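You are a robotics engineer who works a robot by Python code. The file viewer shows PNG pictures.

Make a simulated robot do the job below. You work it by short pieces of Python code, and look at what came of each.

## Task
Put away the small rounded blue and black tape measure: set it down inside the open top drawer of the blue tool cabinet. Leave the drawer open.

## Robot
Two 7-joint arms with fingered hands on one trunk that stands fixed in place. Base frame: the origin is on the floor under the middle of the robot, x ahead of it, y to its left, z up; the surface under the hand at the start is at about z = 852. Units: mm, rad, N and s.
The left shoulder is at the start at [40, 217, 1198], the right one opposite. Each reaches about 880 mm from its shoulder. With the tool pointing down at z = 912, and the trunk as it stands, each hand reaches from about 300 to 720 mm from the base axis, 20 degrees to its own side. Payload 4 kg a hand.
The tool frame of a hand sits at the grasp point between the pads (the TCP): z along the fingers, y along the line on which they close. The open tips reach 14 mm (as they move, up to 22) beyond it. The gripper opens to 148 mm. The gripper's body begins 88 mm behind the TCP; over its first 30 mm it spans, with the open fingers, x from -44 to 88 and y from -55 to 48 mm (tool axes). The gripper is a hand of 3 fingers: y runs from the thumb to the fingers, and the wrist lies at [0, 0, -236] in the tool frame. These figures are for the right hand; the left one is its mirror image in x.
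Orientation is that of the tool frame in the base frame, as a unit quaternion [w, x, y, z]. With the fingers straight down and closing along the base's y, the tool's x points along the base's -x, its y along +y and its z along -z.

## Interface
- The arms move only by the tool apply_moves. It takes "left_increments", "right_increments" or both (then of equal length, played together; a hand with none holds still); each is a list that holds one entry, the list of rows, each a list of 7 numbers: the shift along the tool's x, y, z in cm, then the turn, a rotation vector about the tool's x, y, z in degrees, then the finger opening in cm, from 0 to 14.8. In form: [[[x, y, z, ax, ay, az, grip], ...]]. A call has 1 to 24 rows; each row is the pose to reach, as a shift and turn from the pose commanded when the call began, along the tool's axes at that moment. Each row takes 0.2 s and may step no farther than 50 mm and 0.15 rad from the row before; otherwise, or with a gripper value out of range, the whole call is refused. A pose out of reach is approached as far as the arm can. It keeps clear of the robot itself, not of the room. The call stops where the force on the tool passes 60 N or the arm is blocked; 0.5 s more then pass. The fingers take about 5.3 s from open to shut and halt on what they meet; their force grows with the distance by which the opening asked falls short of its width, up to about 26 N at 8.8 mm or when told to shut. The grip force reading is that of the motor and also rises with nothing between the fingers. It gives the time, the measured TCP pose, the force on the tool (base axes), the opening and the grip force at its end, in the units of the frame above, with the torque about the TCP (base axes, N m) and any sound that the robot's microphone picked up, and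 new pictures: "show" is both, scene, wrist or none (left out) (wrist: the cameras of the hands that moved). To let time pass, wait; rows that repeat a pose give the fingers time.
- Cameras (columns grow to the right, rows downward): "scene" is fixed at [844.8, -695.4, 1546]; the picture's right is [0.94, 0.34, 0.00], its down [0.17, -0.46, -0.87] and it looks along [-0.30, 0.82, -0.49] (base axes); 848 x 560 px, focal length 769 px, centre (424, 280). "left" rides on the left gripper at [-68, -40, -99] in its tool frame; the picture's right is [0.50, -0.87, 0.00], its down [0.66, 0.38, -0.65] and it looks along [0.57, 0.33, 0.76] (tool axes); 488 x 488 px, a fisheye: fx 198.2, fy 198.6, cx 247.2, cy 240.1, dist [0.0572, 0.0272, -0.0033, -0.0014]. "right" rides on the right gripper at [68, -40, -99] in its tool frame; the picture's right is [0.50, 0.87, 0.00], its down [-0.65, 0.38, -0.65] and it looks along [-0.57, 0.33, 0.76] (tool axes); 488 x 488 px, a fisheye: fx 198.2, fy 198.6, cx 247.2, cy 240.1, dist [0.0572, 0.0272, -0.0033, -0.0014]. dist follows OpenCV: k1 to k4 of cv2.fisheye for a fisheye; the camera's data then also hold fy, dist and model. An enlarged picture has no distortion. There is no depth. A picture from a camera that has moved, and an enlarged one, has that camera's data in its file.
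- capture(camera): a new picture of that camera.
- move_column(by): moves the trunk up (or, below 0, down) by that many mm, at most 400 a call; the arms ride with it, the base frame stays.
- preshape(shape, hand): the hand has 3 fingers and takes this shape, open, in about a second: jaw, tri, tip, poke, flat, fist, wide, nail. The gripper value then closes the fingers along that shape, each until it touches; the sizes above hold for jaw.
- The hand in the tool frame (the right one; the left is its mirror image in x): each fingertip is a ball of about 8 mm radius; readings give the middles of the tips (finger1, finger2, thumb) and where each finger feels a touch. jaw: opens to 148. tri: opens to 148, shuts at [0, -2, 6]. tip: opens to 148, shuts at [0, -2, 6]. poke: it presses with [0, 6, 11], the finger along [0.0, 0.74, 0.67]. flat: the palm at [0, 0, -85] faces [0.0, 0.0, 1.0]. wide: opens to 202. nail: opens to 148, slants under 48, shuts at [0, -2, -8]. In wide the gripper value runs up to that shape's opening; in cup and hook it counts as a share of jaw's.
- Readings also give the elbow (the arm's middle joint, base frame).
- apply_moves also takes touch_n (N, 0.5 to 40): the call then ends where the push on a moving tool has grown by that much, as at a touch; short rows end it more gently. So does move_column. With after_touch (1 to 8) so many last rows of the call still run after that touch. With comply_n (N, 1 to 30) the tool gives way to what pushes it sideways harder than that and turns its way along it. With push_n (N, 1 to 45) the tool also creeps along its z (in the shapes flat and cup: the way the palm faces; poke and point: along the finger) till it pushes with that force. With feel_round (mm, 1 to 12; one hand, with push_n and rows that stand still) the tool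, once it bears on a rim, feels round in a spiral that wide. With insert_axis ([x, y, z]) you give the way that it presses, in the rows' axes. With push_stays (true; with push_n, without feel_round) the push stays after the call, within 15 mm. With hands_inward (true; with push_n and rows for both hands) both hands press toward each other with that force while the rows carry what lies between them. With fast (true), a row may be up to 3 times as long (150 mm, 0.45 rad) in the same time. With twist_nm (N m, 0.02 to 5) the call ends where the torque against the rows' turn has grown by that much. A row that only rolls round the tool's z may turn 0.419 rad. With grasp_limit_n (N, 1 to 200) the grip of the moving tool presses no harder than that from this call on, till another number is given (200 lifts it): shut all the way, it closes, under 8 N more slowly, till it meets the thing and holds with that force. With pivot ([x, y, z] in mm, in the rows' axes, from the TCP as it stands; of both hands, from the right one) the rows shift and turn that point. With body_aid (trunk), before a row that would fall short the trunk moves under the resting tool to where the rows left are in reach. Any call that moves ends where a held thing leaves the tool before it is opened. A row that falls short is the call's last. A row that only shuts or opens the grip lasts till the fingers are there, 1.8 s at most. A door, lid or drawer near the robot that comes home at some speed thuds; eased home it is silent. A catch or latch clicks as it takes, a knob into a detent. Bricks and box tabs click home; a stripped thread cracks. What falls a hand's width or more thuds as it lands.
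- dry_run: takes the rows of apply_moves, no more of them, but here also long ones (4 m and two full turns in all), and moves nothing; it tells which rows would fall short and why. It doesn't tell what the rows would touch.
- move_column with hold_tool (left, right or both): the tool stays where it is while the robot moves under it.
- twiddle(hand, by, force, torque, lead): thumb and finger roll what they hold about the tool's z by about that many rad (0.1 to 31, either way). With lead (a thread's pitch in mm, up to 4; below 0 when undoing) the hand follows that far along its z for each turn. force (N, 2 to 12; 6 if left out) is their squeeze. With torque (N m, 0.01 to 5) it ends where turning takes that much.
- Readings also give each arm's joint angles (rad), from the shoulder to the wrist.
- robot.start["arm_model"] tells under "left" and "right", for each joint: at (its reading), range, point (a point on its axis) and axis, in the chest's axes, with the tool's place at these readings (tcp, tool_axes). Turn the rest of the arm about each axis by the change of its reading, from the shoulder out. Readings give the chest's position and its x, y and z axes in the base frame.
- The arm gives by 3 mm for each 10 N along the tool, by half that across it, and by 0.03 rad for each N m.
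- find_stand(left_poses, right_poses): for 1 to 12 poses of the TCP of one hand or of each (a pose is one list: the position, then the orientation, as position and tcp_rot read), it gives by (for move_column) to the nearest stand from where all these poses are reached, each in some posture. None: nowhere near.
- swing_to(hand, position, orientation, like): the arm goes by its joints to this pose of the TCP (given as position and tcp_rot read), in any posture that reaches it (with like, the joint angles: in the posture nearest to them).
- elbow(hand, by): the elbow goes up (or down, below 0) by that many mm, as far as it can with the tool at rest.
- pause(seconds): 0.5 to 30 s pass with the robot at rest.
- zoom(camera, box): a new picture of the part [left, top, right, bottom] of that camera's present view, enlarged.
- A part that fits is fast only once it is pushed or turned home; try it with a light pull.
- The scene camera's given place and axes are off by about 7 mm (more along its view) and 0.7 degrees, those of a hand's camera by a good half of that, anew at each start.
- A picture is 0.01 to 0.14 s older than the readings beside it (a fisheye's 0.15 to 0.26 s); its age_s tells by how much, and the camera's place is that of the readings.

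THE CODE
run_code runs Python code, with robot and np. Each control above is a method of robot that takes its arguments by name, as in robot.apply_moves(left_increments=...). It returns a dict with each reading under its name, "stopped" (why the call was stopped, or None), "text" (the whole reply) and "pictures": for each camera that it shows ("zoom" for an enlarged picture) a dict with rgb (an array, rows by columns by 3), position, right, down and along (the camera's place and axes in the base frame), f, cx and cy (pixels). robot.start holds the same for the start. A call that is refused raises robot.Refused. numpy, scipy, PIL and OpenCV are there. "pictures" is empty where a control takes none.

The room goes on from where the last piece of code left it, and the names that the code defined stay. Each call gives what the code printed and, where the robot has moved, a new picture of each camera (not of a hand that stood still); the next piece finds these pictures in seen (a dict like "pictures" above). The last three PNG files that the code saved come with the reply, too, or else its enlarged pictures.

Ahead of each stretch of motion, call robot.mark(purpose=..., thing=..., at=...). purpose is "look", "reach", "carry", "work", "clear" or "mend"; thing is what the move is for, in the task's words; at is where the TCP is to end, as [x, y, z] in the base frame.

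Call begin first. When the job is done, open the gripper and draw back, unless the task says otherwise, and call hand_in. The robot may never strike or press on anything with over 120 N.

Request:
begin()

```text
The code runs in /workdir/runs/start0.
time: 0.0
left_position: [183.1, 466.4, 1136.2]
left_tcp_rot: [-0.002, 0.001, 1.0, 0.0]
left_ft_force: [1.1, -0.1, -0.1]
left_wrist_torque: [-0.02, -0.01, 0.04]
left_finger_gap: 147.9
left_finger_force: 0.1
left_shape: jaw
left_fingertips: [[-71.2, 40.3, 6.1], [71.4, 40.8, 5.8], [0.4, -81.7, 5.8]]
left_joint angles: [1.819, 0.134, 1.023, 2.276, 0.248, 2.231, 1.382]
left_elbow: [382.9, 291.4, 1301.2]
right_position: [378.6, -62.2, 1176.7]
right_tcp_rot: [0.0, 0.001, 1.0, -0.001]
right_ft_force: [1.3, -0.7, 1.4]
right_wrist_torque: [0.0, 0.01, -0.04]
right_finger_gap: 148.1
right_finger_force: 0.1
right_shape: jaw
right_fingertips: [[71.3, 41.3, 5.7], [-71.4, 41.6, 6.0], [0.5, -82.0, 5.8]]
right_joint angles: [1.955, 0.398, -1.316, 1.915, -1.915, 2.276, 2.368]
right_elbow: [360.5, -331.8, 1334.8]
trunk travel left (down, up): [-368.0, 137.0]
chest position: [5.7, 1.4, 1196.0]
chest axes: [[1.0, -0.0002, -0.0041], [0.0002, 1.0, -0.0007], [0.0041, 0.0007, 1.0]]
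at 0 s; pictures: scene, right, left
```

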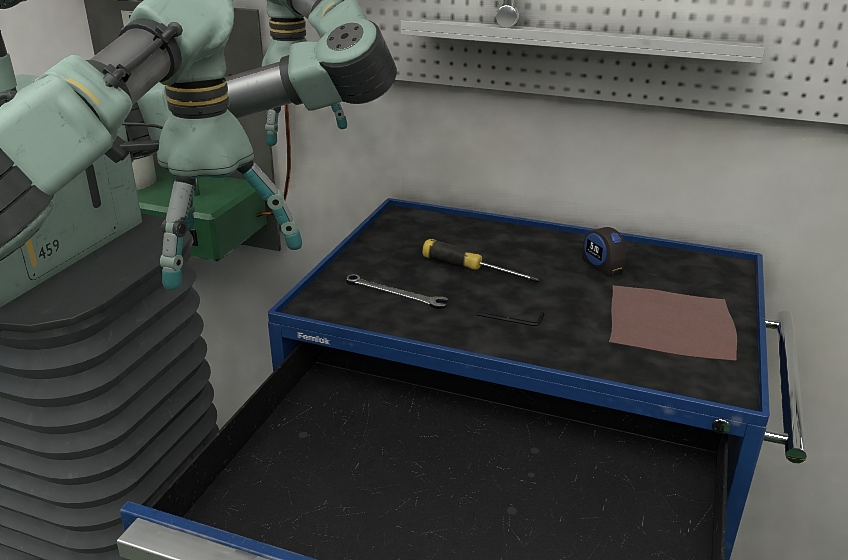

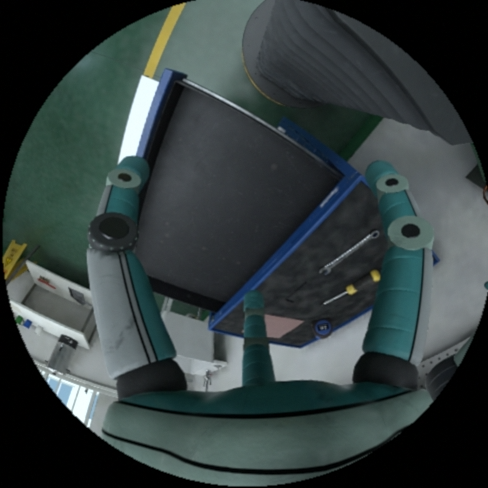

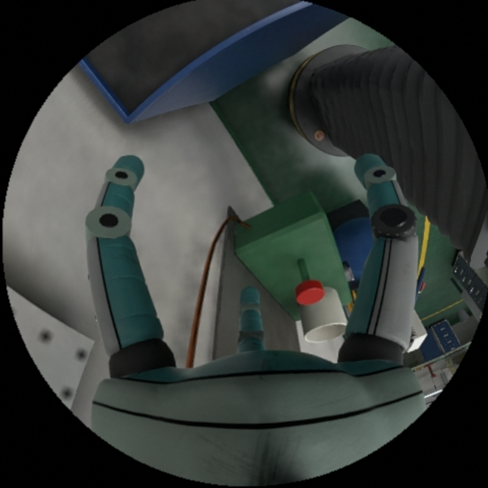

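```python
from PIL import Image
import json
s=robot.start
print(s.keys())
for k,p in s['pictures'].items():
    print(k,{a:(b if a!='rgb' else b.shape) for a,b in p.items()})
print(s['arm_model'])
z=robot.zoom(camera='scene',box=[555,205,655,295])
p=z['pictures']['zoom']; print({a:(b if a!='rgb' else b.shape) for a,b in p.items()})
zs=p
Image.fromarray(p['rgb']).save('z1.png')
z=robot.zoom(camera='right',box=[290,295,355,360])
p=z['pictures']['zoom']; print({a:(b if a!='rgb' else b.shape) for a,b in p.items()})
zr=p
Image.fromarray(p['rgb']).save('z2.png')
```

```text
dict_keys(['stopped', 'text', 'time', 'left_position', 'left_tcp_rot', 'left_ft_force', 'left_wrist_torque', 'left_finger_gap', 'left_finger_force', 'left_shape', 'left_fingertips', 'left_joint angles', 'left_elbow', 'right_position', 'right_tcp_rot', 'right_ft_force', 'right_wrist_torque', 'right_finger_gap', 'right_finger_force', 'right_shape', 'right_fingertips', 'right_joint angles', 'right_elbow', 'trunk travel left (down, up)', 'chest position', 'chest axes', 'pictures', 'arm_model'])
scene {'position': array([ 844.8, -695.4, 1546. ]), 'right': array([0.9403, 0.3402, 0.    ]), 'down': array([ 0.1671, -0.462 , -0.871 ]), 'along': array([-0.2964,  0.819 , -0.4913]), 'f': 769.3, 'cx': 424.0, 'cy': 280.0, 'age_s': 0.112, 'rgb': (560, 848, 3)}
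right {'position': array([ 309. , -102.1, 1276.6]), 'right': array([-4.984e-01,  8.670e-01,  5.000e-04]), 'down': array([0.6569, 0.3773, 0.6529]), 'along': array([ 0.5658,  0.3258, -0.7575]), 'f': 198.2, 'cx': 247.2, 'cy': 240.1, 'fy': 198.6, 'dist': array([ 0.0572,  0.0272, -0.0033, -0.0014]), 'model': 'fisheye', 'age_s': 0.253, 'rgb': (488, 488, 3)}
left {'position': array([ 252.1,  426.2, 1236.1]), 'right': array([-0.4988, -0.8667,  0.    ]), 'down': array([-0.656 ,  0.3775,  0.6536]), 'along': array([-0.5665,  0.3259, -0.7568]), 'f': 198.2, 'cx': 247.2, 'cy': 240.1, 'fy': 198.6, 'dist': array([ 0.0572,  0.0272, -0.0033, -0.0014]), 'model': 'fisheye', 'age_s': 0.208, 'rgb': (488, 488, 3)}
{'left': {'at': [1.81776, 0.13456, 1.02241, 2.27539, 0.24784, 2.23036, 1.38178], 'range': [[-1.15192, 2.96706], [-0.40143, 2.56563], [-2.56563, 2.56563], [0.03491, 2.51327], [-2.86234, 2.86234], [-2.86234, 2.86234], [-3.00197, 3.00197]], 'point': [[35.1, 145.5, 1.1], [35.1, 215.7, 1.1], [140.3, 230.3, 28.1], [378.5, 290.0, 105.4], [324.2, 359.0, 138.5], [172.2, 464.3, 177.0], [172.6, 464.4, 122.0]], 'axis': [[0.0, -1.0, -0.0007], [-0.2484, -0.0007, 0.9686], [-0.9599, -0.1339, -0.2463], [-0.1443, -0.5172, 0.8436], [0.8048, -0.5574, -0.2041], [0.1591, -0.8509, 0.5006], [-0.0071, -0.0008, 1.0]], 'slides': [False, False, False, False, False, False, False], 'tcp': [173.9, 464.5, -58.6], 'tool_axes': [[-1.0, 0.0, -0.0071], [0.0, 1.0, 0.0008], [0.0071, 0.0008, -1.0]]}, 'right': {'at': [1.95564, 0.39846, -1.31563, 1.9155, -1.9148, 2.27591, 2.36824], 'range': [[-1.15192, 2.96706], [-0.40143, 2.56563], [-2.56563, 2.56563], [0.03491, 2.51327], [-2.86234, 2.86234], [-2.86234, 2.86234], [-3.00197, 3.00197]], 'point': [[35.1, -147.3, 0.9], [35.1, -217.5, 0.8], [128.6, -260.0, 39.1], [354.2, -332.5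, 139.7], [376.3, -248.1, 174.4], [366.6, -64.9, 219.0], [367.0, -64.8, 164.0]], 'axis': [[0.0, -1.0, -0.0007], [0.3792, 0.0007, -0.9253], [0.8528, -0.3883, 0.3492], [-0.4575, -0.2332, 0.8581], [-0.0512, 0.9703, 0.2364], [-0.6157, 0.6057, -0.5039], [0.007, 0.0009, -1.0]], 'slides': [False, False, False, False, False, False, False], 'tcp': [368.3, -64.6, -16.7], 'tool_axes': [[-1.0, 0.0007, -0.007], [0.0007, 1.0, 0.0009], [0.007, 0.0009, -1.0]]}}
{'position': array([ 844.8, -695.4, 1546. ]), 'right': array([0.9403, 0.3402, 0.    ]), 'down': array([ 0.1671, -0.462 , -0.871 ]), 'along': array([-0.2964,  0.819 , -0.4913]), 'f': 4786.7, 'cx': -702.2, 'cy': 466.7, 'age_s': 0.112, 'rgb': (560, 848, 3)}
{'position': array([ 309. , -102.1, 1276.6]), 'right': array([-4.984e-01,  8.670e-01,  5.000e-04]), 'down': array([0.6569, 0.3773, 0.6529]), 'along': array([ 0.5658,  0.3258, -0.7575]), 'f': 1092.3, 'cx': -238.6, 'cy': -312.5, 'age_s': 0.253, 'rgb': (488, 488, 3)}
at 0 s; pictures: z1.png, z2.png
```

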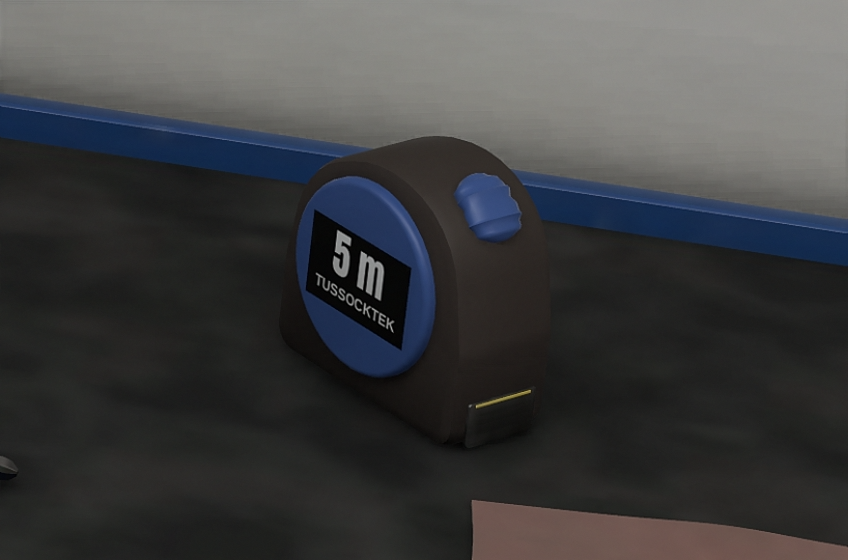

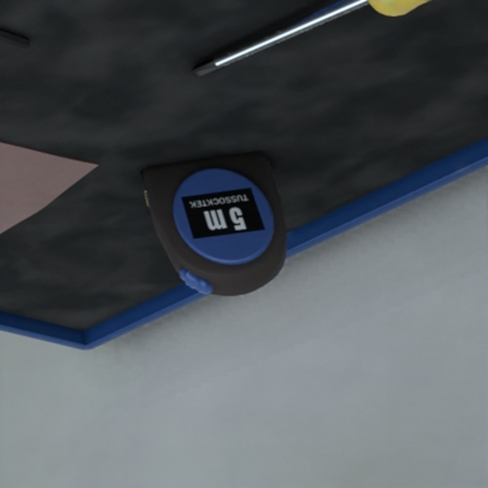

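```python
import cv2
def ray(p,u,v):
    if p.get('model')=='fisheye':
        K=np.array([[p['f'],0,p['cx']],[0,p['fy'],p['cy']],[0,0,1.]])
        x,y=(u-p['cx'])/p['f'],(v-p['cy'])/p['fy']
        td=np.hypot(x,y); th=td; k=p['dist']
        for i in range(30):
            th=td/(1+k[0]*th**2+k[1]*th**4+k[2]*th**6+k[3]*th**8)
        d=np.array([np.sin(th)*x/td,np.sin(th)*y/td,np.cos(th)])
    else:
        d=np.array([(u-p['cx'])/p['f'],(v-p['cy'])/p['f'],1.])
    w=d[0]*np.array(p['right'])+d[1]*np.array(p['down'])+d[2]*np.array(p['along'])
    return np.array(p['position'],float),w/np.linalg.norm(w)
def tri(*rs):
    A=np.zeros((3,3));b=np.zeros(3)
    for o,d in rs:
        M=np.eye(3)-np.outer(d,d);A+=M;b+=M@o
    X=np.linalg.solve(A,b)
    return X.round(1),[round(float(np.linalg.norm(np.cross(X-o,d))),1) for o,d in rs]
def onz(r,z):
    o,d=r; return (o+d*(z-o[2])/d[2]).round(1)
S=s['pictures']['scene'];Rr=s['pictures']['right'];L=s['pictures']['left']
print('label corners')
for a,b in [((314,209),(264,229)),((411,267),(194,238)),((402,351),(182,197)),((306,290),(251,188)),((472,500),(98,164))]:
    print(tri(ray(zs,*a),ray(zr,*b)))
print('cab corners')
print(tri(ray(S,269,312),ray(Rr,362,174)))
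print(tri(ray(S,768,416),ray(Rr,210,327)))
print(tri(ray(S,762,254),ray(zr,86,349)))
print(tri(ray(S,389,198),ray(L,129,123)))
for nm,box in [('a',[250,290,370,380]),('b',[100,470,230,560]),('c',[690,390,820,480])]:
    z=robot.zoom(camera='scene',box=box); globals()['z'+nm]=z['pictures']['zoom']
    Image.fromarray(np.clip((z['pictures']['zoom']['rgb']/255.)**0.6*255,0,255).astype('uint8')).save(f'z{nm}.png')
```

```text
label corners
(array([ 713. ,  449.5, 1002.5]), [10.7, 10.7])
(array([ 741.8,  425. , 1002.1]), [10.5, 10.5])
(array([742.5, 425.6, 978.2]), [11.0, 11.0])
(array([713.5, 450.9, 978.6]), [11.1, 11.1])
(array([767.8, 391. , 956.9]), [10.3, 10.3])
cab corners
(array([303.2, 138.5, 949.2]), [4.7, 4.7])
(array([986.9, 124.7, 956.5]), [4.5, 4.5])
(array([986.5, 567.4, 965.8]), [11.3, 11.3])
(array([313. , 582.8, 951.2]), [3.5, 3.5])
at 0 s; pictures: za.png, zb.png, zc.png
```

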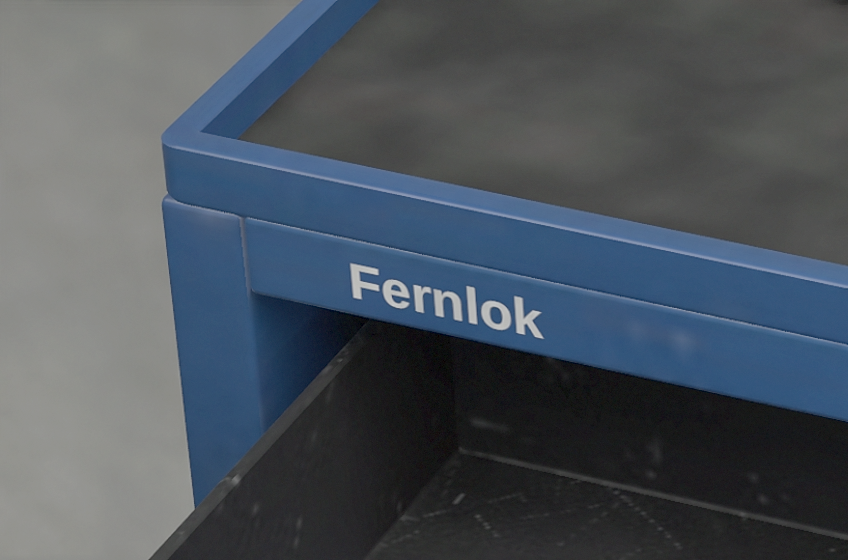

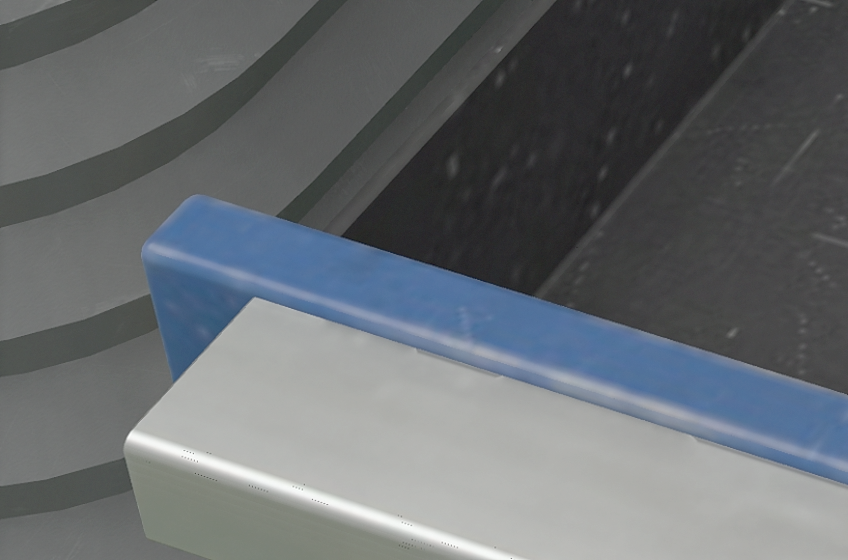

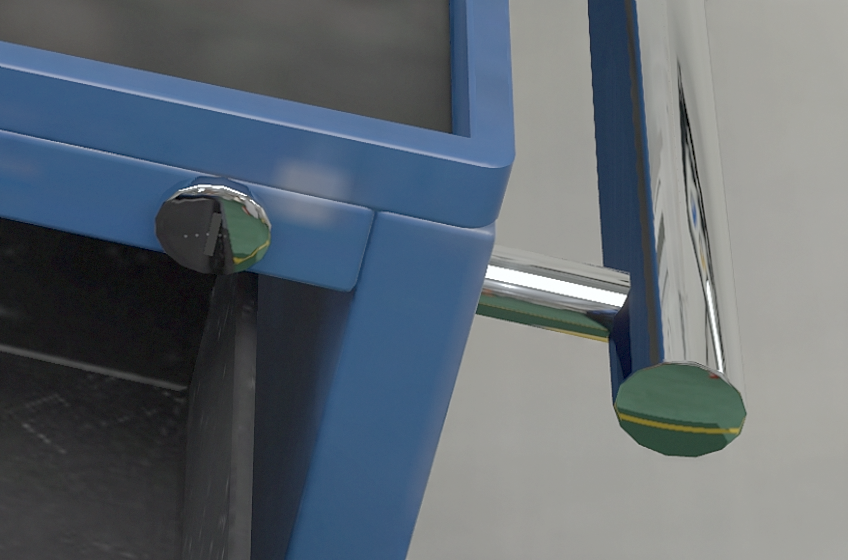

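```python
from scipy.spatial.transform import Rotation as Rot
from PIL import ImageDraw
def q2R(q): return Rot.from_quat([q[1],q[2],q[3],q[0]]).as_matrix()
def R2q(R):
    q=Rot.from_matrix(R).as_quat(); return [q[3],q[0],q[1],q[2]]
def proj(p,X):
    d=np.array(X,float)-p['position']; c=np.array([d@p['right'],d@p['down'],d@p['along']])
    if p.get('model')=='fisheye':
        r=np.hypot(c[0],c[1]); th=np.arctan2(r,c[2]);k=p['dist']
        td=th*(1+k[0]*th**2+k[1]*th**4+k[2]*th**6+k[3]*th**8)
        return np.array([p['cx']+p['f']*td*c[0]/r,p['cy']+p['fy']*td*c[1]/r])
    return np.array([p['cx']+p['f']*c[0]/c[2],p['cy']+p['f']*c[1]/c[2]])
tips={}
for h in ['left','right']:
    R=q2R(s[h+'_tcp_rot']);tips[h]=[np.array(s[h+'_position'])+R@np.array(t) for t in s[h+'_fingertips']]
    print(h,[(t.round(1),proj(S,t).round(1)) for t in tips[h]])
def bright(rgb,g=0.6): return Image.fromarray(np.clip((rgb/255.)**g*255,0,255).astype('uint8'))
def ov(p,pts,r=8):
    im=bright(p['rgb'],0.8);d=ImageDraw.Draw(im)
    for X in pts:
        u,v=proj(p,X);rr=r*p['f']/((X-p['position'])@p['along'])
        d.ellipse([u-rr,v-rr,u+rr,v+rr],outline='red');d.point([u,v],fill='red')
    return im
zt1=robot.zoom(camera='scene',box=[150,200,320,310])['pictures']['zoom']
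zt2=robot.zoom(camera='scene',box=[250,85,370,165])['pictures']['zoom']
ov(zt1,tips['right']).save('t1.png');ov(zt2,tips['left']).save('t2.png')
```

```text
left [(array([ 254.4,  506.6, 1129.8]), array([341.5, 115.6])), (array([ 111.8,  507.3, 1130.7]), array([270.8, 106.9])), (array([ 182.5,  384.7, 1130.4]), array([271.2, 131.7]))]
right [(array([ 307.4,  -20.8, 1170.9]), array([187.2, 215.8])), (array([ 450.1,  -20.8, 1170.6]), array([296.4, 234.3])), (array([ 377.9, -144.2, 1171.1]), array([174.1, 273.9]))]
at 0 s; pictures: t1.png, t2.png
```

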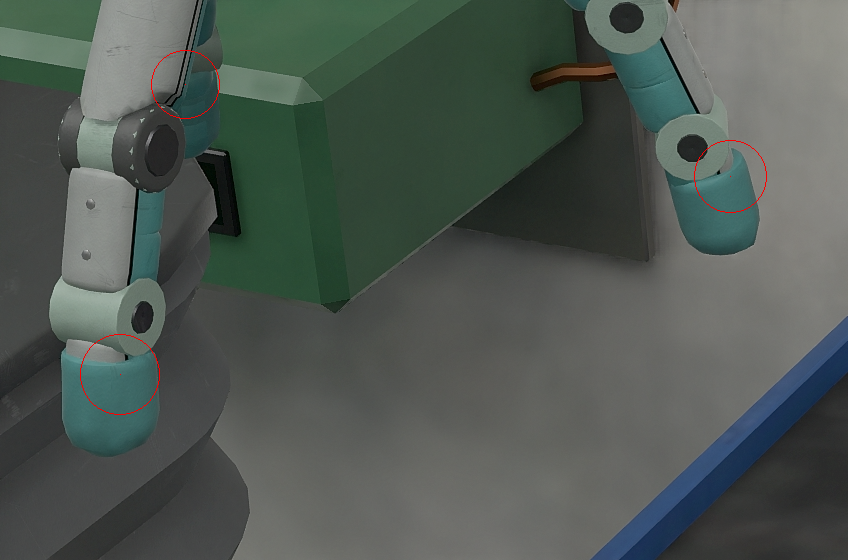

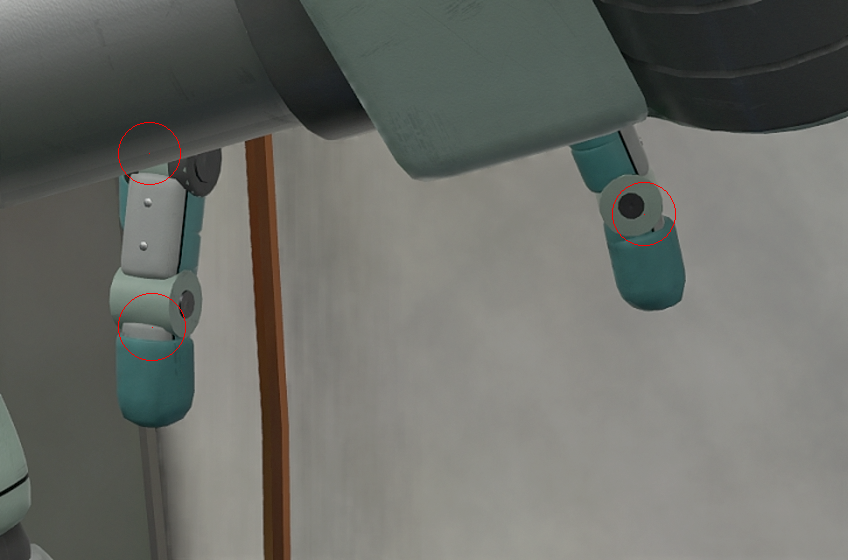

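```python
def Z(cam,box): return robot.zoom(camera=cam,box=box)['pictures']['zoom']
r1=Z('right',[310,150,390,230]); r2=Z('right',[150,55,220,125]); r3=Z('right',[190,280,270,360]); r4=Z('right',[305,220,395,310])
l1=Z('left',[95,85,165,155]); l2=Z('left',[270,0,350,80])
def mont(ps,n,g=0.65):
    w,h=ps[0]['rgb'].shape[1],ps[0]['rgb'].shape[0]
    im=Image.new('RGB',(w*len(ps),h))
    for i,p in enumerate(ps): im.paste(bright(p['rgb'],g),(i*w,0))
    im.save(n)
mont([r1,r2],'m1.png');mont([r3,r4],'m2.png');mont([l1,l2],'m3.png')
```

```text
at 0 s; pictures: m1.png, m2.png, m3.png
```

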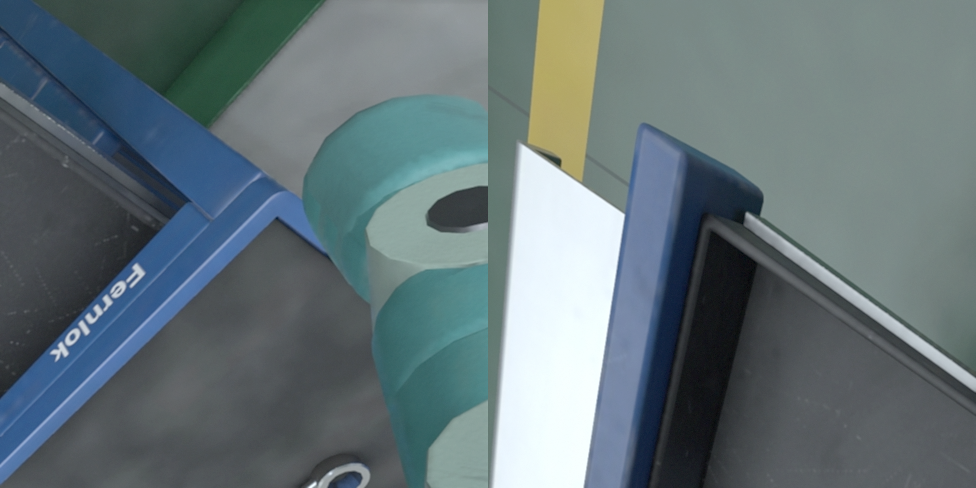

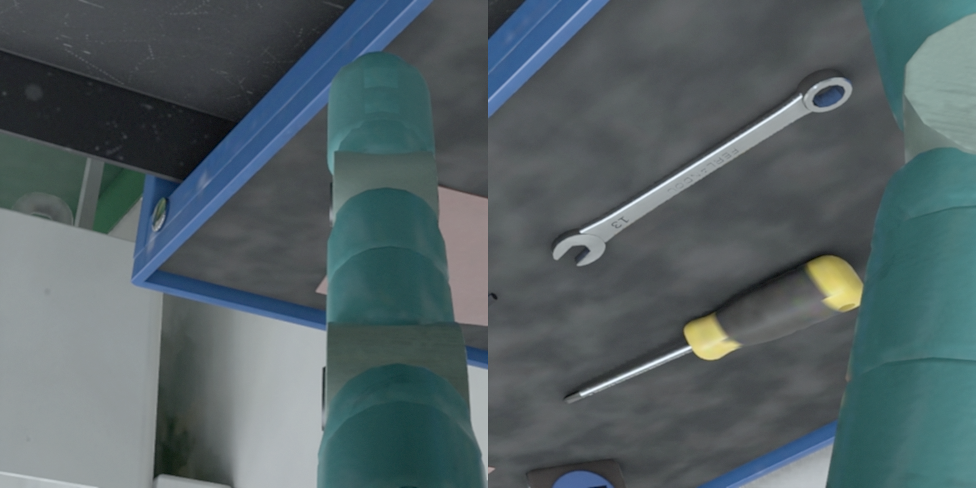

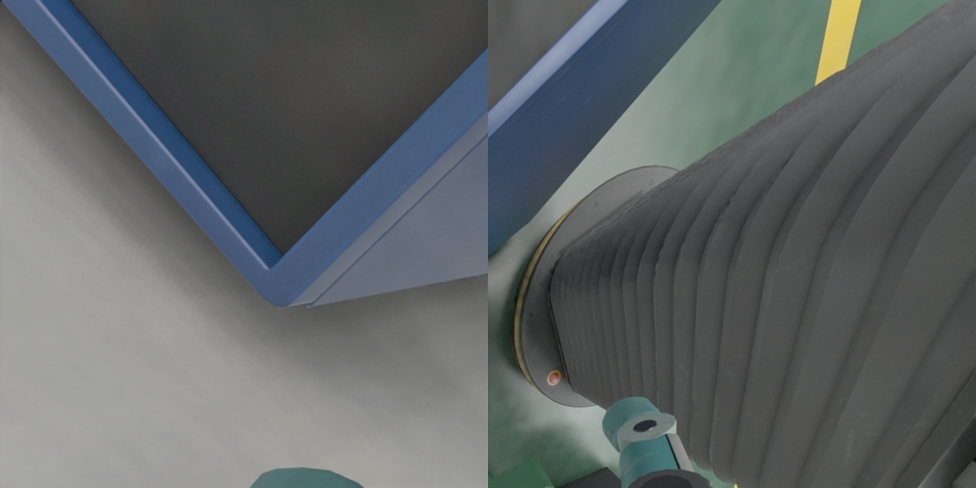

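```python
s1=Z('scene',[335,185,555,330]); s2=Z('scene',[600,235,800,370])
bright(s1['rgb']).save('s1.png');bright(s2['rgb']).save('s2.png');bright(zs['rgb'],0.5).save('s3.png')
```

```text
at 0 s; pictures: s1.png, s2.png, s3.png
```

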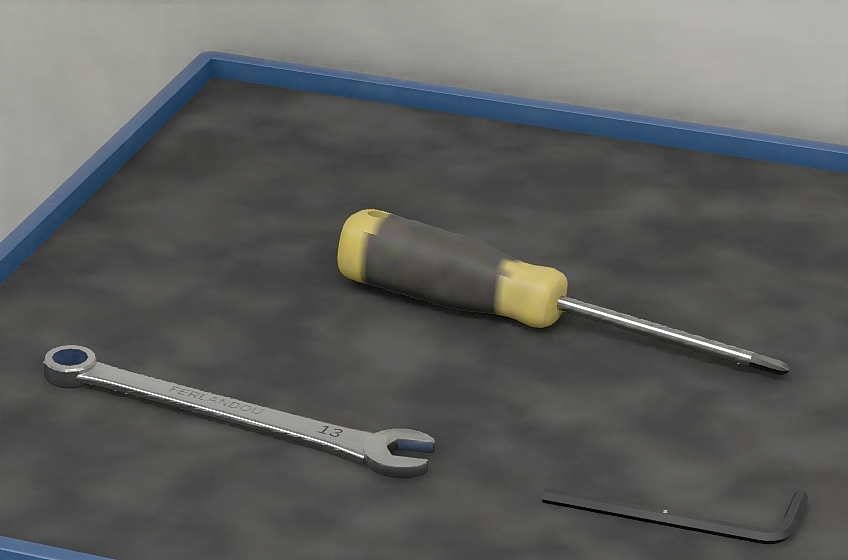

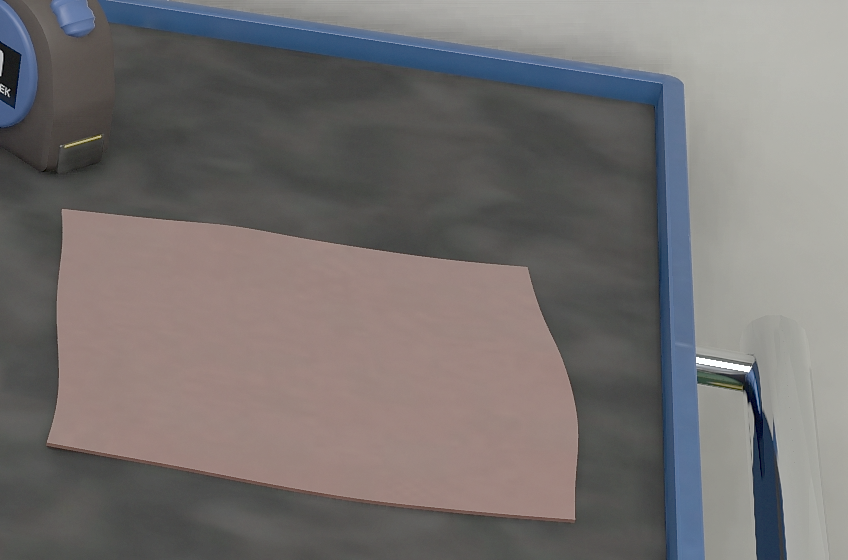

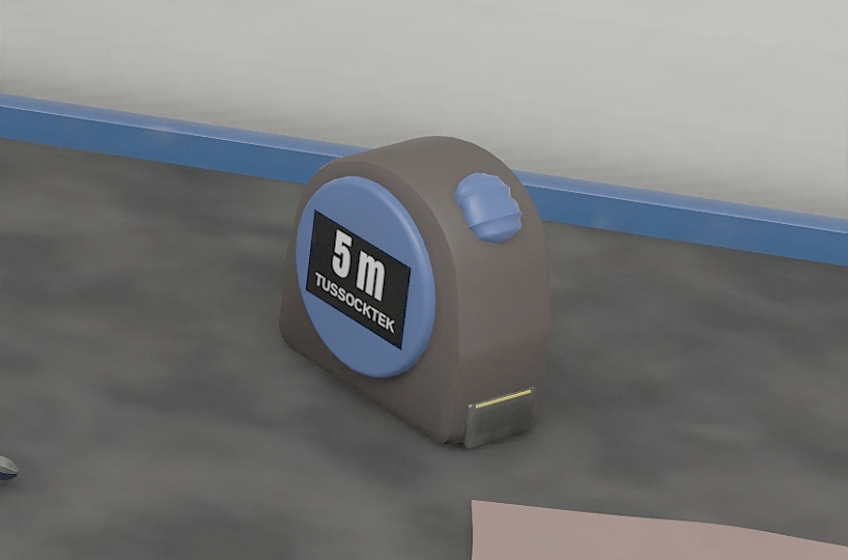

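```python
from scipy.optimize import least_squares
def corr(p,e):
    # e: shift (camera axes), rotvec (camera axes)
    A=np.array([p['right'],p['down'],p['along']]).T
    A2=A@Rot.from_rotvec(e[3:6]).as_matrix()
    q=dict(p);q['position']=np.array(p['position'])+A@e[:3];q['right'],q['down'],q['along']=A2.T
    return q
obs={
 'FLi':[('s',za,201,131),('r',r1,276,217)],
 'FRi':[('s',zc,470,137),('r',r3,146,281)],
 'BLi':[('s',s1,212,58),('l',l1,270,270)],
 'BRi':[('s',s2,663,83),('r',zr,85,345)],
 'ring':[('s',s1,70,356),('r',r4,828-488,95)],
 'sdtip':[('s',s1,788,370),('r',r4,566-488,400)],
 'l1':[('s',zs,314,209),('r',zr,264,229)],
 'l2':[('s',zs,411,267),('r',zr,194,238)],
 'l3':[('s',zs,402,351),('r',zr,182,197)],
 'l4':[('s',zs,306,290),('r',zr,251,188)],
 'sand':[('s',zs,472,500),('r',zr,98,164)],
 'dh':[('s',zb,128,433),('r',r2,520-488,143)],
 'df':[('s',zb,144,247),('r',r2,641-488,124)],
 'rail':[('s',za,251,292),('r',r1,190,202)],
}
known=[('s',zt1,108,414,tips['right'][2]),('s',zt1,722,216,tips['right'][1]),('s',zt2,650,277,tips['left'][0]),('s',zt2,155,392,tips['left'][2])]
def solve():
    names=list(obs)
    X0=np.concatenate([tri(*[ray(p,u,v) for c,p,u,v in obs[n]])[0] for n in names])
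    def unpack(x): return {'s':x[:6],'r':x[6:12],'l':x[12:18]},{n:x[18+3*i:21+3*i] for i,n in enumerate(names)}
    def res(x):
        E,P=unpack(x);r=[]
        for c,sp,sa in [('s',5,0.008),('r',2.5,0.005),('l',2.5,0.005)]:
            r+=list(E[c][:3]/sp)+list(E[c][3:]/sa)
        def ang(c,p,u,v,X,sig):
            o,d=ray(corr(p,E[c]),u,v);w=(X-o)/np.linalg.norm(X-o);return list(np.cross(d,w)/sig)
        for n in names:
            for c,p,u,v in obs[n]: r+=ang(c,p,u,v,P[n],0.0005 if c=='s' else 0.0015)
        for c,p,u,v,X in known: r+=ang(c,p,u,v,X,0.0018)
        zz=[P[n][2] for n in ['FLi','FRi','BLi','BRi']]
        r+=list((np.array(zz)-np.mean(zz))/0.5)
        r+=list((P['FLi']+P['BRi']-P['FRi']-P['BLi'])[:2]/0.7)
        a=P['FRi']-P['FLi'];b=P['BLi']-P['FLi'];r.append(a@b/np.linalg.norm(a)/0.7)
        return np.array(r)
    sol=least_squares(res,np.concatenate([np.zeros(18),X0]),x_scale='jac')
    E,P=unpack(sol.x);print('cost',sol.cost)
    sd=np.sqrt(np.diag(np.linalg.inv(sol.jac.T@sol.jac)));_,SD=unpack(sd)
    for c in E: print(c,E[c][:3].round(1),np.degrees(E[c][3:]).round(2))
    for n in P: print(n,P[n].round(1),SD[n].round(1))
    return E,P
E,P=solve()
zsc=corr(zs,E['s'])
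zt=P['sand'][2]-1.5
for uv in [(285,345),(443,443),(467,447),(534,428)]: print(uv,onz(ray(zsc,*uv),zt))
print('drawer floor corners', onz(ray(corr(za,E['s']),460,450),852),onz(ray(corr(zc,E['s']),187,388),852),onz(ray(corr(r2,E['r']),757-488,262),852))
```

```text
cost 7.977809310700226
s [ 0.7 -2.1 -1.9] [ 0.57  0.07 -0.25]
r [-1.9 -2.   5.1] [ 0.07  0.08 -0.27]
l [0.3 0.2 0.4] [-0.03  0.03  0.  ]
FLi [316.8 130.9 968.7] [1.4 2.1 1.9]
FRi [979.4 128.7 968.6] [2.7 2.5 2. ]
BLi [318.4 572.  968.7] [1.7 3.2 2. ]
BRi [980.9 569.7 968.6] [2.8 3.7 2.1]
ring [381.4 264.  968.5] [1.4 2.7 2.1]
sdtip [657.  364.6 963.4] [1.7 3.  2.2]
l1 [ 712.8  454.6 1005.8] [1.9 3.5 2.2]
l2 [ 741.6  429.9 1005.4] [2.  3.4 2.2]
l3 [742.  430.2 981.5] [2.  3.4 2.2]
l4 [713.1 455.6 982. ] [1.9 3.6 2.3]
sand [767.1 395.1 960.7] [2.  3.3 2.3]
dh [ 355.8 -269.2  927.4] [1.7 1.9 2. ]
df [ 332.1 -235.6  929.3] [1.7 1.8 2. ]
rail [330.5 124.1 931.6] [1.4 2.2 2.1]
(285, 345) [708.  466.7 959.2]
(443, 443) [755.7 425.9 959.2]
(467, 447) [761.8 425.8 959.2]
(534, 428) [776.7 442.4 959.2]
drawer floor corners [349.2 182.9 852. ] [947.2 181.5 852. ] [ 352.2 -216.1  852. ]
at 0 s; pictures: none, as the robot has not moved
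```

```python
Lc=corr(L,E['l']);Sc=corr(S,E['s']);Rc=corr(Rr,E['r'])
print('wall/floor',onz(ray(Lc,212,103),0),onz(ray(Lc,272,199),0),onz(ray(corr(r1,E['r']),210,128),0),onz(ray(corr(r1,E['r']),322,2),0),onz(ray(corr(r1,E['r']),175,108),0))
def ony(r,y):
    o,d=r; return (o+d*(y-o[1])/d[1]).round(1)
for y in [540,580,620,660]:
    print(y,'peg bottom',ony(ray(Sc,400,81),y),ony(ray(Sc,846,124),y),'shelf',ony(ray(Sc,402,33),y),ony(ray(Sc,762,62),y))
a=P['l2']+P['l3']-P['l1']-P['l4'];a[2]=0;a/=np.linalg.norm(a);n=np.array([-a[1],a[0],0]);up=np.array([0,0,1.])
lab=(P['l1']+P['l2']+P['l3']+P['l4'])/4
C=lab+21*n;print(a,n,lab,C)
# overlay model
def tape_pts(C,a,n,up,hl=35,hw=18,hd=21,rd=28,hb=34.5):
    out=[]
    for sgn in [-1,1]:
        pts=[C+sgn*hw*n+hl*(np.cos(t)*a+np.sin(t)*up) for t in np.linspace(0,np.pi,20)]+[C+sgn*hw*n-hl*a-hb*up,C+sgn*hw*n+hl*a-hb*up]
        out.append(pts+[pts[0]])
        out.append([C+sgn*hd*n+rd*(np.cos(t)*a+np.sin(t)*up) for t in np.linspace(0,2*np.pi,40)])
    return out
def draw(p,lines,g=0.55):
    im=bright(p['rgb'],g);d=ImageDraw.Draw(im)
    for l,c in zip(lines,['red','yellow','lime','cyan']*5): d.line([tuple(proj(p,X)) for X in l],fill=c)
    return im
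draw(zsc,tape_pts(C,a,n,up)).save('o1.png');draw(corr(zr,E['r']),tape_pts(C,a,n,up)).save('o2.png')
def grasp_pose(C,a,n,za,zn,hp=10,r=33.5,tz=12,fw=0):
    z=za*a+zn*n-np.sqrt(1-za**2-zn**2)*up
    b=np.cross(n,z);b/=np.linalg.norm(b)
    if b@a>0:b=-b      # direction of finger2: to the tape's back
    c=np.cross(z,b)
    # finger2 lies at +30 deg in the left tool frame
    x=np.cos(np.pi/6)*b-np.sin(np.pi/6)*c;y=np.cross(z,x)
    pinch=C+hp*up+fw*a
    return pinch+0.5*r*b-tz*z,np.array([x,y,z]).T
sh=np.array(s['chest position'])+np.array(s['chest axes']).T@np.array([35.1,215.7,1.1])
for za_,zn_ in [(0.3,0.3),(0.35,0.25),(0.42,0.2),(0.42,0.25),(0.5,0.15),(0.5,0.2),(0.5,0.25),(0.6,0.15),(0.6,0.2)]:
    p,R=grasp_pose(C,a,n,za_,zn_)
    w=p-236*R[:,2]
    print(za_,zn_,p.round(0),w.round(0),np.linalg.norm(w-sh).round(0),robot.find_stand(left_poses=[list(p)+R2q(R)])['text'][:200])
```

```text
wall/floor [309.3 621.6   0. ] [-429.3  614.2    0. ] [297.1 687.2   0. ] [118.9 684.1   0. ] [303.6 623.3   0. ]
540 peg bottom [ 354.6  540.  1208.5] [1052.5  540.  1209.7] shelf [ 359.1  540.  1289.2] [ 922.4  540.  1288. ]
580 peg bottom [ 338.7  580.  1197.4] [1059.2  580.  1198.7] shelf [ 343.4  580.  1280.8] [ 924.9  580.  1279.6]
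620 peg bottom [ 322.8  620.  1186.4] [1065.9  620.  1187.7] shelf [ 327.6  620.  1272.4] [ 927.4  620.  1271.2]
660 peg bottom [ 306.9  660.  1175.4] [1072.6  660.  1176.7] shelf [ 311.9  660.  1264. ] [ 929.9  660.  1262.7]
[ 0.75565171 -0.65497366  0.        ] [0.65497366 0.75565171 0.        ] [727.35258237 442.56649222 993.67399875] [741.10702913 458.43517819 993.67399875]
0.3 0.3 [ 724.  468. 1009.] [ 624.  461. 1223.] 633.0 by: None
0.35 0.25 [ 724.  469. 1008.] [ 623.  479. 1222.] 639.0 by: None
0.42 0.2 [ 724.  470. 1007.] [ 618.  499. 1216.] 643.0 by: None
0.42 0.25 [ 724.  469. 1007.] [ 610.  490. 1213.] 632.0 by: None
0.5 0.15 [ 724.  470. 1005.] [ 612.  521. 1207.] 647.0 by: None
0.5 0.2 [ 724.  470. 1005.] [ 604.  512. 1204.] 636.0 by: None
0.5 0.25 [ 724.  469. 1005.] [ 596.  502. 1201.] 624.0 by: None
0.6 0.15 [ 724.  471. 1003.] [ 594.  537. 1188.] 639.0 by: None
0.6 0.2 [ 724.  470. 1003.] [ 586.  527. 1186.] 627.0 by: None
at 0 s; pictures: scene, o1.png, o2.png
```

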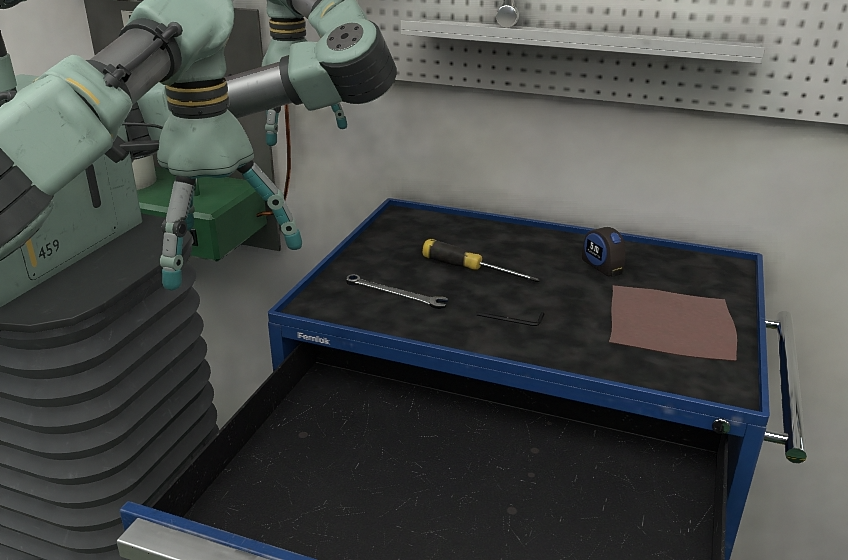

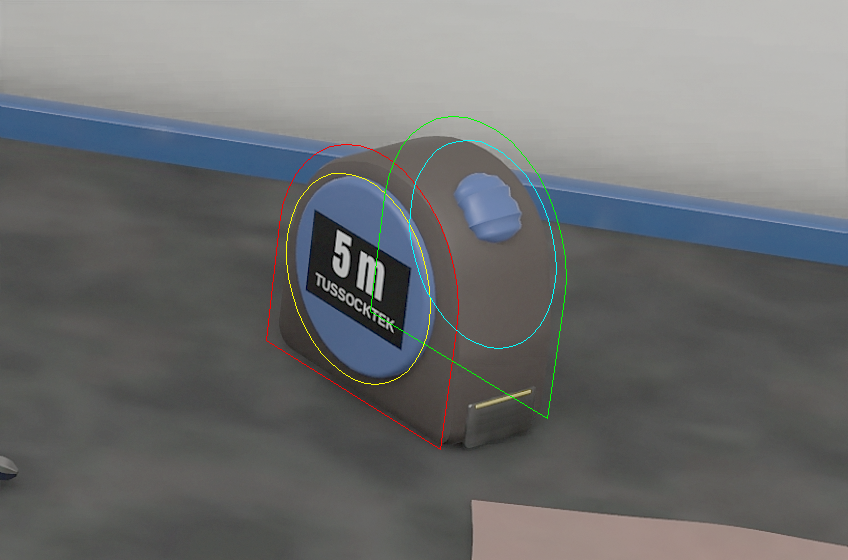

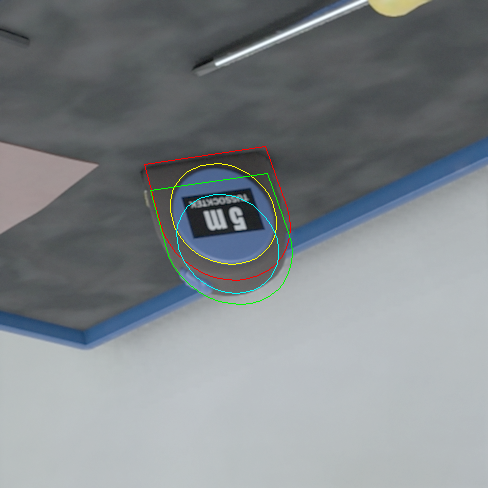

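```python
def rows_from(p0,R0,poses):
    out=[]
    for p,R,g in poses:
        out.append([float(x) for x in list(R0.T@(np.array(p)-p0)/10)+list(np.degrees(Rot.from_matrix(R0.T@R).as_rotvec()))+[g/10]])
    return out
p0=np.array(s['left_position']);R0=q2R(s['left_tcp_rot'])
for za_,zn_ in [(0.42,0.25),(0.5,0.25),(0.5,0.35),(0.4,0.4),(0.3,0.5),(0.0,0.7),(0.5,0.5)]:
    p,R=grasp_pose(C,a,n,za_,zn_)
    w=p-236*R[:,2]
    print(za_,zn_,p.round(0),w.round(0),np.linalg.norm(w-sh).round(0),np.degrees(Rot.from_matrix(R0.T@R).as_rotvec()).round(0),robot.find_stand(left_poses=[[float(x) for x in list(p)+R2q(R)]])['text'][:200])
    print('   ',robot.dry_run(left_increments=[rows_from(p0,R0,[(p,R,80)])])['text'])
sf=Z('scene',[370,0,560,110]);bright(sf['rgb'],1).save('sf.png')
sf2=Z('scene',[700,10,848,135]);bright(sf2['rgb'],1).save('sf2.png')
```

```text
0.42 0.25 [ 724.  469. 1007.] [ 610.  490. 1213.] 632.0 [  3. -29.   7.] by: None
    left hand would fall short: row 1 (row 1: joint 7 at its end (1 is at the shoulder); short by 45.0 mm and 0.035 rad; another posture of the arm reaches the last pose; with body_aid the robot looks for a place from which the rows are in reach)
left fingertips at the last pose, as now bent (base frame): [[793.0, 502.0, 1038.0], [670.0, 517.0, 968.0], [715.0, 388.0, 1006.0]]
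0.5 0.25 [ 724.  469. 1005.] [ 596.  502. 1201.] 624.0 [  6. -34.   7.] by: None
    left hand would fall short: row 1 (row 1: joint 7 at its end (1 is at the shoulder); short by 32.0 mm and 0.035 rad; another posture of the arm reaches the last pose; with body_aid the robot looks for a place from which the rows are in reach)
left fingertips at the last pose, as now bent (base frame): [[791.0, 504.0, 1039.0], [673.0, 515.0, 960.0], [715.0, 388.0, 1008.0]]
0.5 0.35 [ 723.  468. 1004.] [ 580.  483. 1191.] 601.0 [  2. -38.   5.] by: 0.0
    left hand would fall short: row 1 (row 1: joint 7 at its end (1 is at the shoulder); short by 17.0 mm and 0.017 rad; another posture of the arm reaches the last pose; with body_aid the robot looks for a place from which the rows are in reach)
left fingertips at the last pose, as now bent (base frame): [[786.0, 504.0, 1045.0], [674.0, 513.0, 958.0], [719.0, 386.0, 1003.0]]
0.4 0.4 [ 723.  468. 1006.] [ 590.  458. 1201.] 600.0 [ -4. -34.   5.] by: 0.0
    left hand would fall short: row 1 (row 1: joint 7 at its end (1 is at the shoulder); short by 39.0 mm and 0.035 rad; another posture of the arm reaches the last pose; with body_aid the robot looks for a place from which the rows are in reach)
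left fingertips at the last pose, as now bent (base frame): [[787.0, 501.0, 1047.0], [670.0, 516.0, 968.0], [721.0, 387.0, 996.0]]
0.3 0.5 [ 723.  467. 1008.] [ 592.  424. 1199.] 588.0 [-13. -34.   5.] by: 0.0
    left hand would fall short: row 1 (row 1: joint 7 at its end (1 is at the shoulder); short by 53.0 mm and 0.052 rad; another posture of the arm reaches the last pose; with body_aid the robot looks for a place from which the rows are in reach)
left fingertips at the last pose, as now bent (base frame): [[785.0, 497.0, 1053.0], [667.0, 518.0, 977.0], [724.0, 388.0, 986.0]]
0.0 0.7 [ 723.  463. 1012.] [ 615.  338. 1181.] 587.0 [-36. -26.  10.] by: 0.0
    left hand would fall short: row 1 (row 1: joint 7 at its end (1 is at the shoulder); short by 97.0 mm and 0.14 rad; another posture of the arm reaches the last pose; with body_aid the robot looks for a place from which the rows are in reach)
left fingertips at the last pose, as now bent (base frame): [[789.0, 478.0, 1060.0], [663.0, 520.0, 1010.0], [723.0, 401.0, 961.0]]
0.5 0.5 [ 722.  467. 1002.] [ 556.  455. 1169.] 568.0 [ -4. -45.   1.] by: 0.0
    every row is in reach
left fingertips at the last pose, as now bent (base frame): [[776.0, 505.0, 1054.0], [675.0, 511.0, 953.0], [727.0, 385.0, 995.0]]
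at 0 s; pictures: scene, sf.png, sf2.png
```

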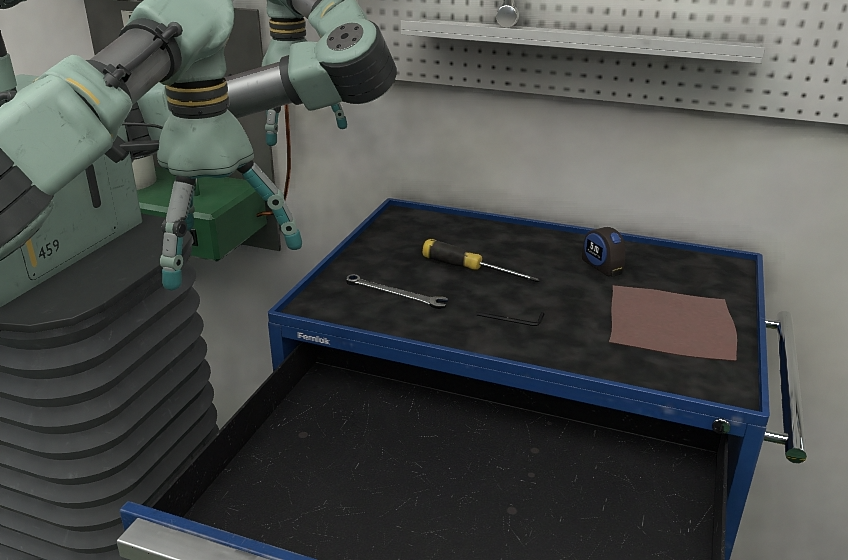

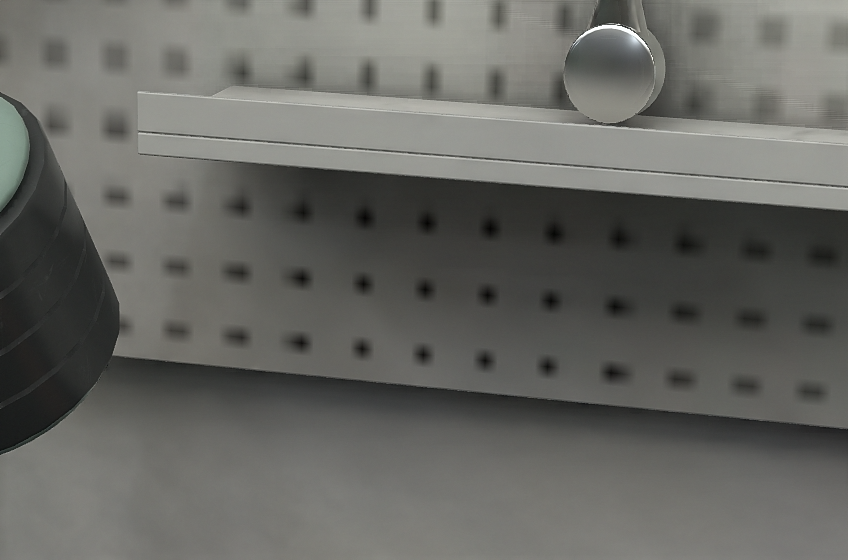

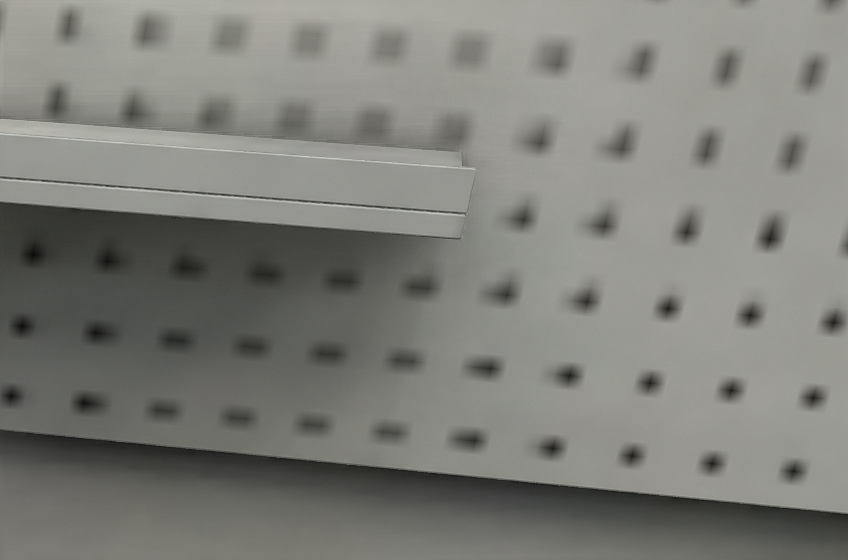

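```python
sfc=corr(sf,E['s'])
for yb in [600,610,620,630]:
    B=ony(ray(sfc,232,86),yb);F=onz(ray(sfc,138,132),B[2]);print(yb,B,F,ony(ray(sfc,138,154),F[1]))
def grasp_pose(C,a,n,za,zn,hp=10,r=32,tz=12,fw=0):
    z=za*a+zn*n-np.sqrt(1-za**2-zn**2)*up
    y=np.cross(n,z);y/=np.linalg.norm(y)
    if y@a<0:y=-y
    x=np.cross(y,z)
    pinch=C+hp*up+fw*a
    return pinch-0.5*r*y-tz*z,np.array([x,y,z]).T
for za_,zn_ in [(0.35,0.25),(0.42,0.2),(0.42,0.25),(0.5,0.2),(0.5,0.25),(0.6,0.2),(0.35,0.3),(0.42,0.3),(0.3,0.35),(0.4,0.4)]:
    p,R=grasp_pose(C,a,n,za_,zn_)
    w=p-236*R[:,2]
    print(za_,zn_,p.round(0),w.round(0),np.linalg.norm(w-sh).round(0),np.degrees(Rot.from_matrix(R0.T@R).as_rotvec()).round(0))
    print('   ',robot.dry_run(left_increments=[rows_from(p0,R0,[(p,R,80)])])['text'])
w1=Z('scene',[130,0,420,190]);bright(w1['rgb'],.8).save('w1.png')
l3=Z('left',[0,270,130,420]);l4=Z('left',[60,130,200,400]);mont([l3,l4],'m1.png',1)
```

```text
600 [ 372.8  600.  1302.2] [ 371.8  503.1 1302.2] [ 371.8  503.1 1294.4]
610 [ 369.1  610.  1300.3] [ 368.2  512.4 1300.3] [ 368.1  512.4 1292.5]
620 [ 365.5  620.  1298.4] [ 364.5  521.6 1298.4] [ 364.4  521.6 1290.5]
630 [ 361.8  630.  1296.5] [ 360.9  530.8 1296.5] [ 360.8  530.8 1288.6]
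0.35 0.25 [ 725.  469. 1009.] [ 624.  478. 1222.] 639.0 [-27. -16. 126.]
    every row is in reach
left fingertips at the last pose, as now bent (base frame): [[715.0, 387.0, 1004.0], [795.0, 500.0, 1037.0], [669.0, 518.0, 976.0]]
0.42 0.2 [ 725.  469. 1007.] [ 619.  499. 1216.] 643.0 [-26. -23. 125.]
    every row is in reach
left fingertips at the last pose, as now bent (base frame): [[714.0, 388.0, 1009.0], [796.0, 501.0, 1035.0], [671.0, 517.0, 969.0]]
0.42 0.25 [ 724.  469. 1007.] [ 611.  489. 1213.] 632.0 [-29. -22. 124.]
    every row is in reach
left fingertips at the last pose, as now bent (base frame): [[715.0, 387.0, 1006.0], [794.0, 501.0, 1039.0], [671.0, 517.0, 969.0]]
0.5 0.2 [ 725.  470. 1006.] [ 605.  511. 1204.] 636.0 [-29. -29. 123.]
    every row is in reach
left fingertips at the last pose, as now bent (base frame): [[714.0, 388.0, 1012.0], [793.0, 503.0, 1036.0], [674.0, 515.0, 961.0]]
0.5 0.25 [ 724.  469. 1005.] [ 596.  502. 1201.] 624.0 [-32. -27. 122.]
    every row is in reach
left fingertips at the last pose, as now bent (base frame): [[715.0, 387.0, 1009.0], [791.0, 503.0, 1039.0], [674.0, 514.0, 960.0]]
0.6 0.2 [ 725.  470. 1003.] [ 587.  527. 1186.] 628.0 [-32. -36. 121.]
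    every row is in reach
left fingertips at the last pose, as now bent (base frame): [[713.0, 389.0, 1015.0], [791.0, 505.0, 1038.0], [679.0, 511.0, 951.0]]
0.35 0.3 [ 724.  468. 1008.] [ 616.  469. 1218.] 628.0 [-31. -15. 124.]
    every row is in reach
left fingertips at the last pose, as now bent (base frame): [[717.0, 387.0, 1001.0], [793.0, 500.0, 1041.0], [669.0, 518.0, 975.0]]
0.42 0.3 [ 724.  468. 1007.] [ 603.  480. 1209.] 620.0 [-33. -20. 123.]
    every row is in reach
left fingertips at the last pose, as now bent (base frame): [[717.0, 387.0, 1003.0], [791.0, 501.0, 1042.0], [671.0, 516.0, 968.0]]
0.3 0.35 [ 724.  468. 1009.] [ 617.  452. 1219.] 622.0 [-33. -10. 124.]
    every row is in reach
left fingertips at the last pose, as now bent (base frame): [[718.0, 387.0, 996.0], [793.0, 498.0, 1043.0], [668.0, 519.0, 980.0]]
0.4 0.4 [ 723.  467. 1007.] [ 590.  458. 1201.] 600.0 [-39. -17. 121.]
    every row is in reach
left fingertips at the last pose, as now bent (base frame): [[721.0, 386.0, 996.0], [787.0, 501.0, 1048.0], [670.0, 516.0, 968.0]]
at 0 s; pictures: scene, w1.png, m1.png
```

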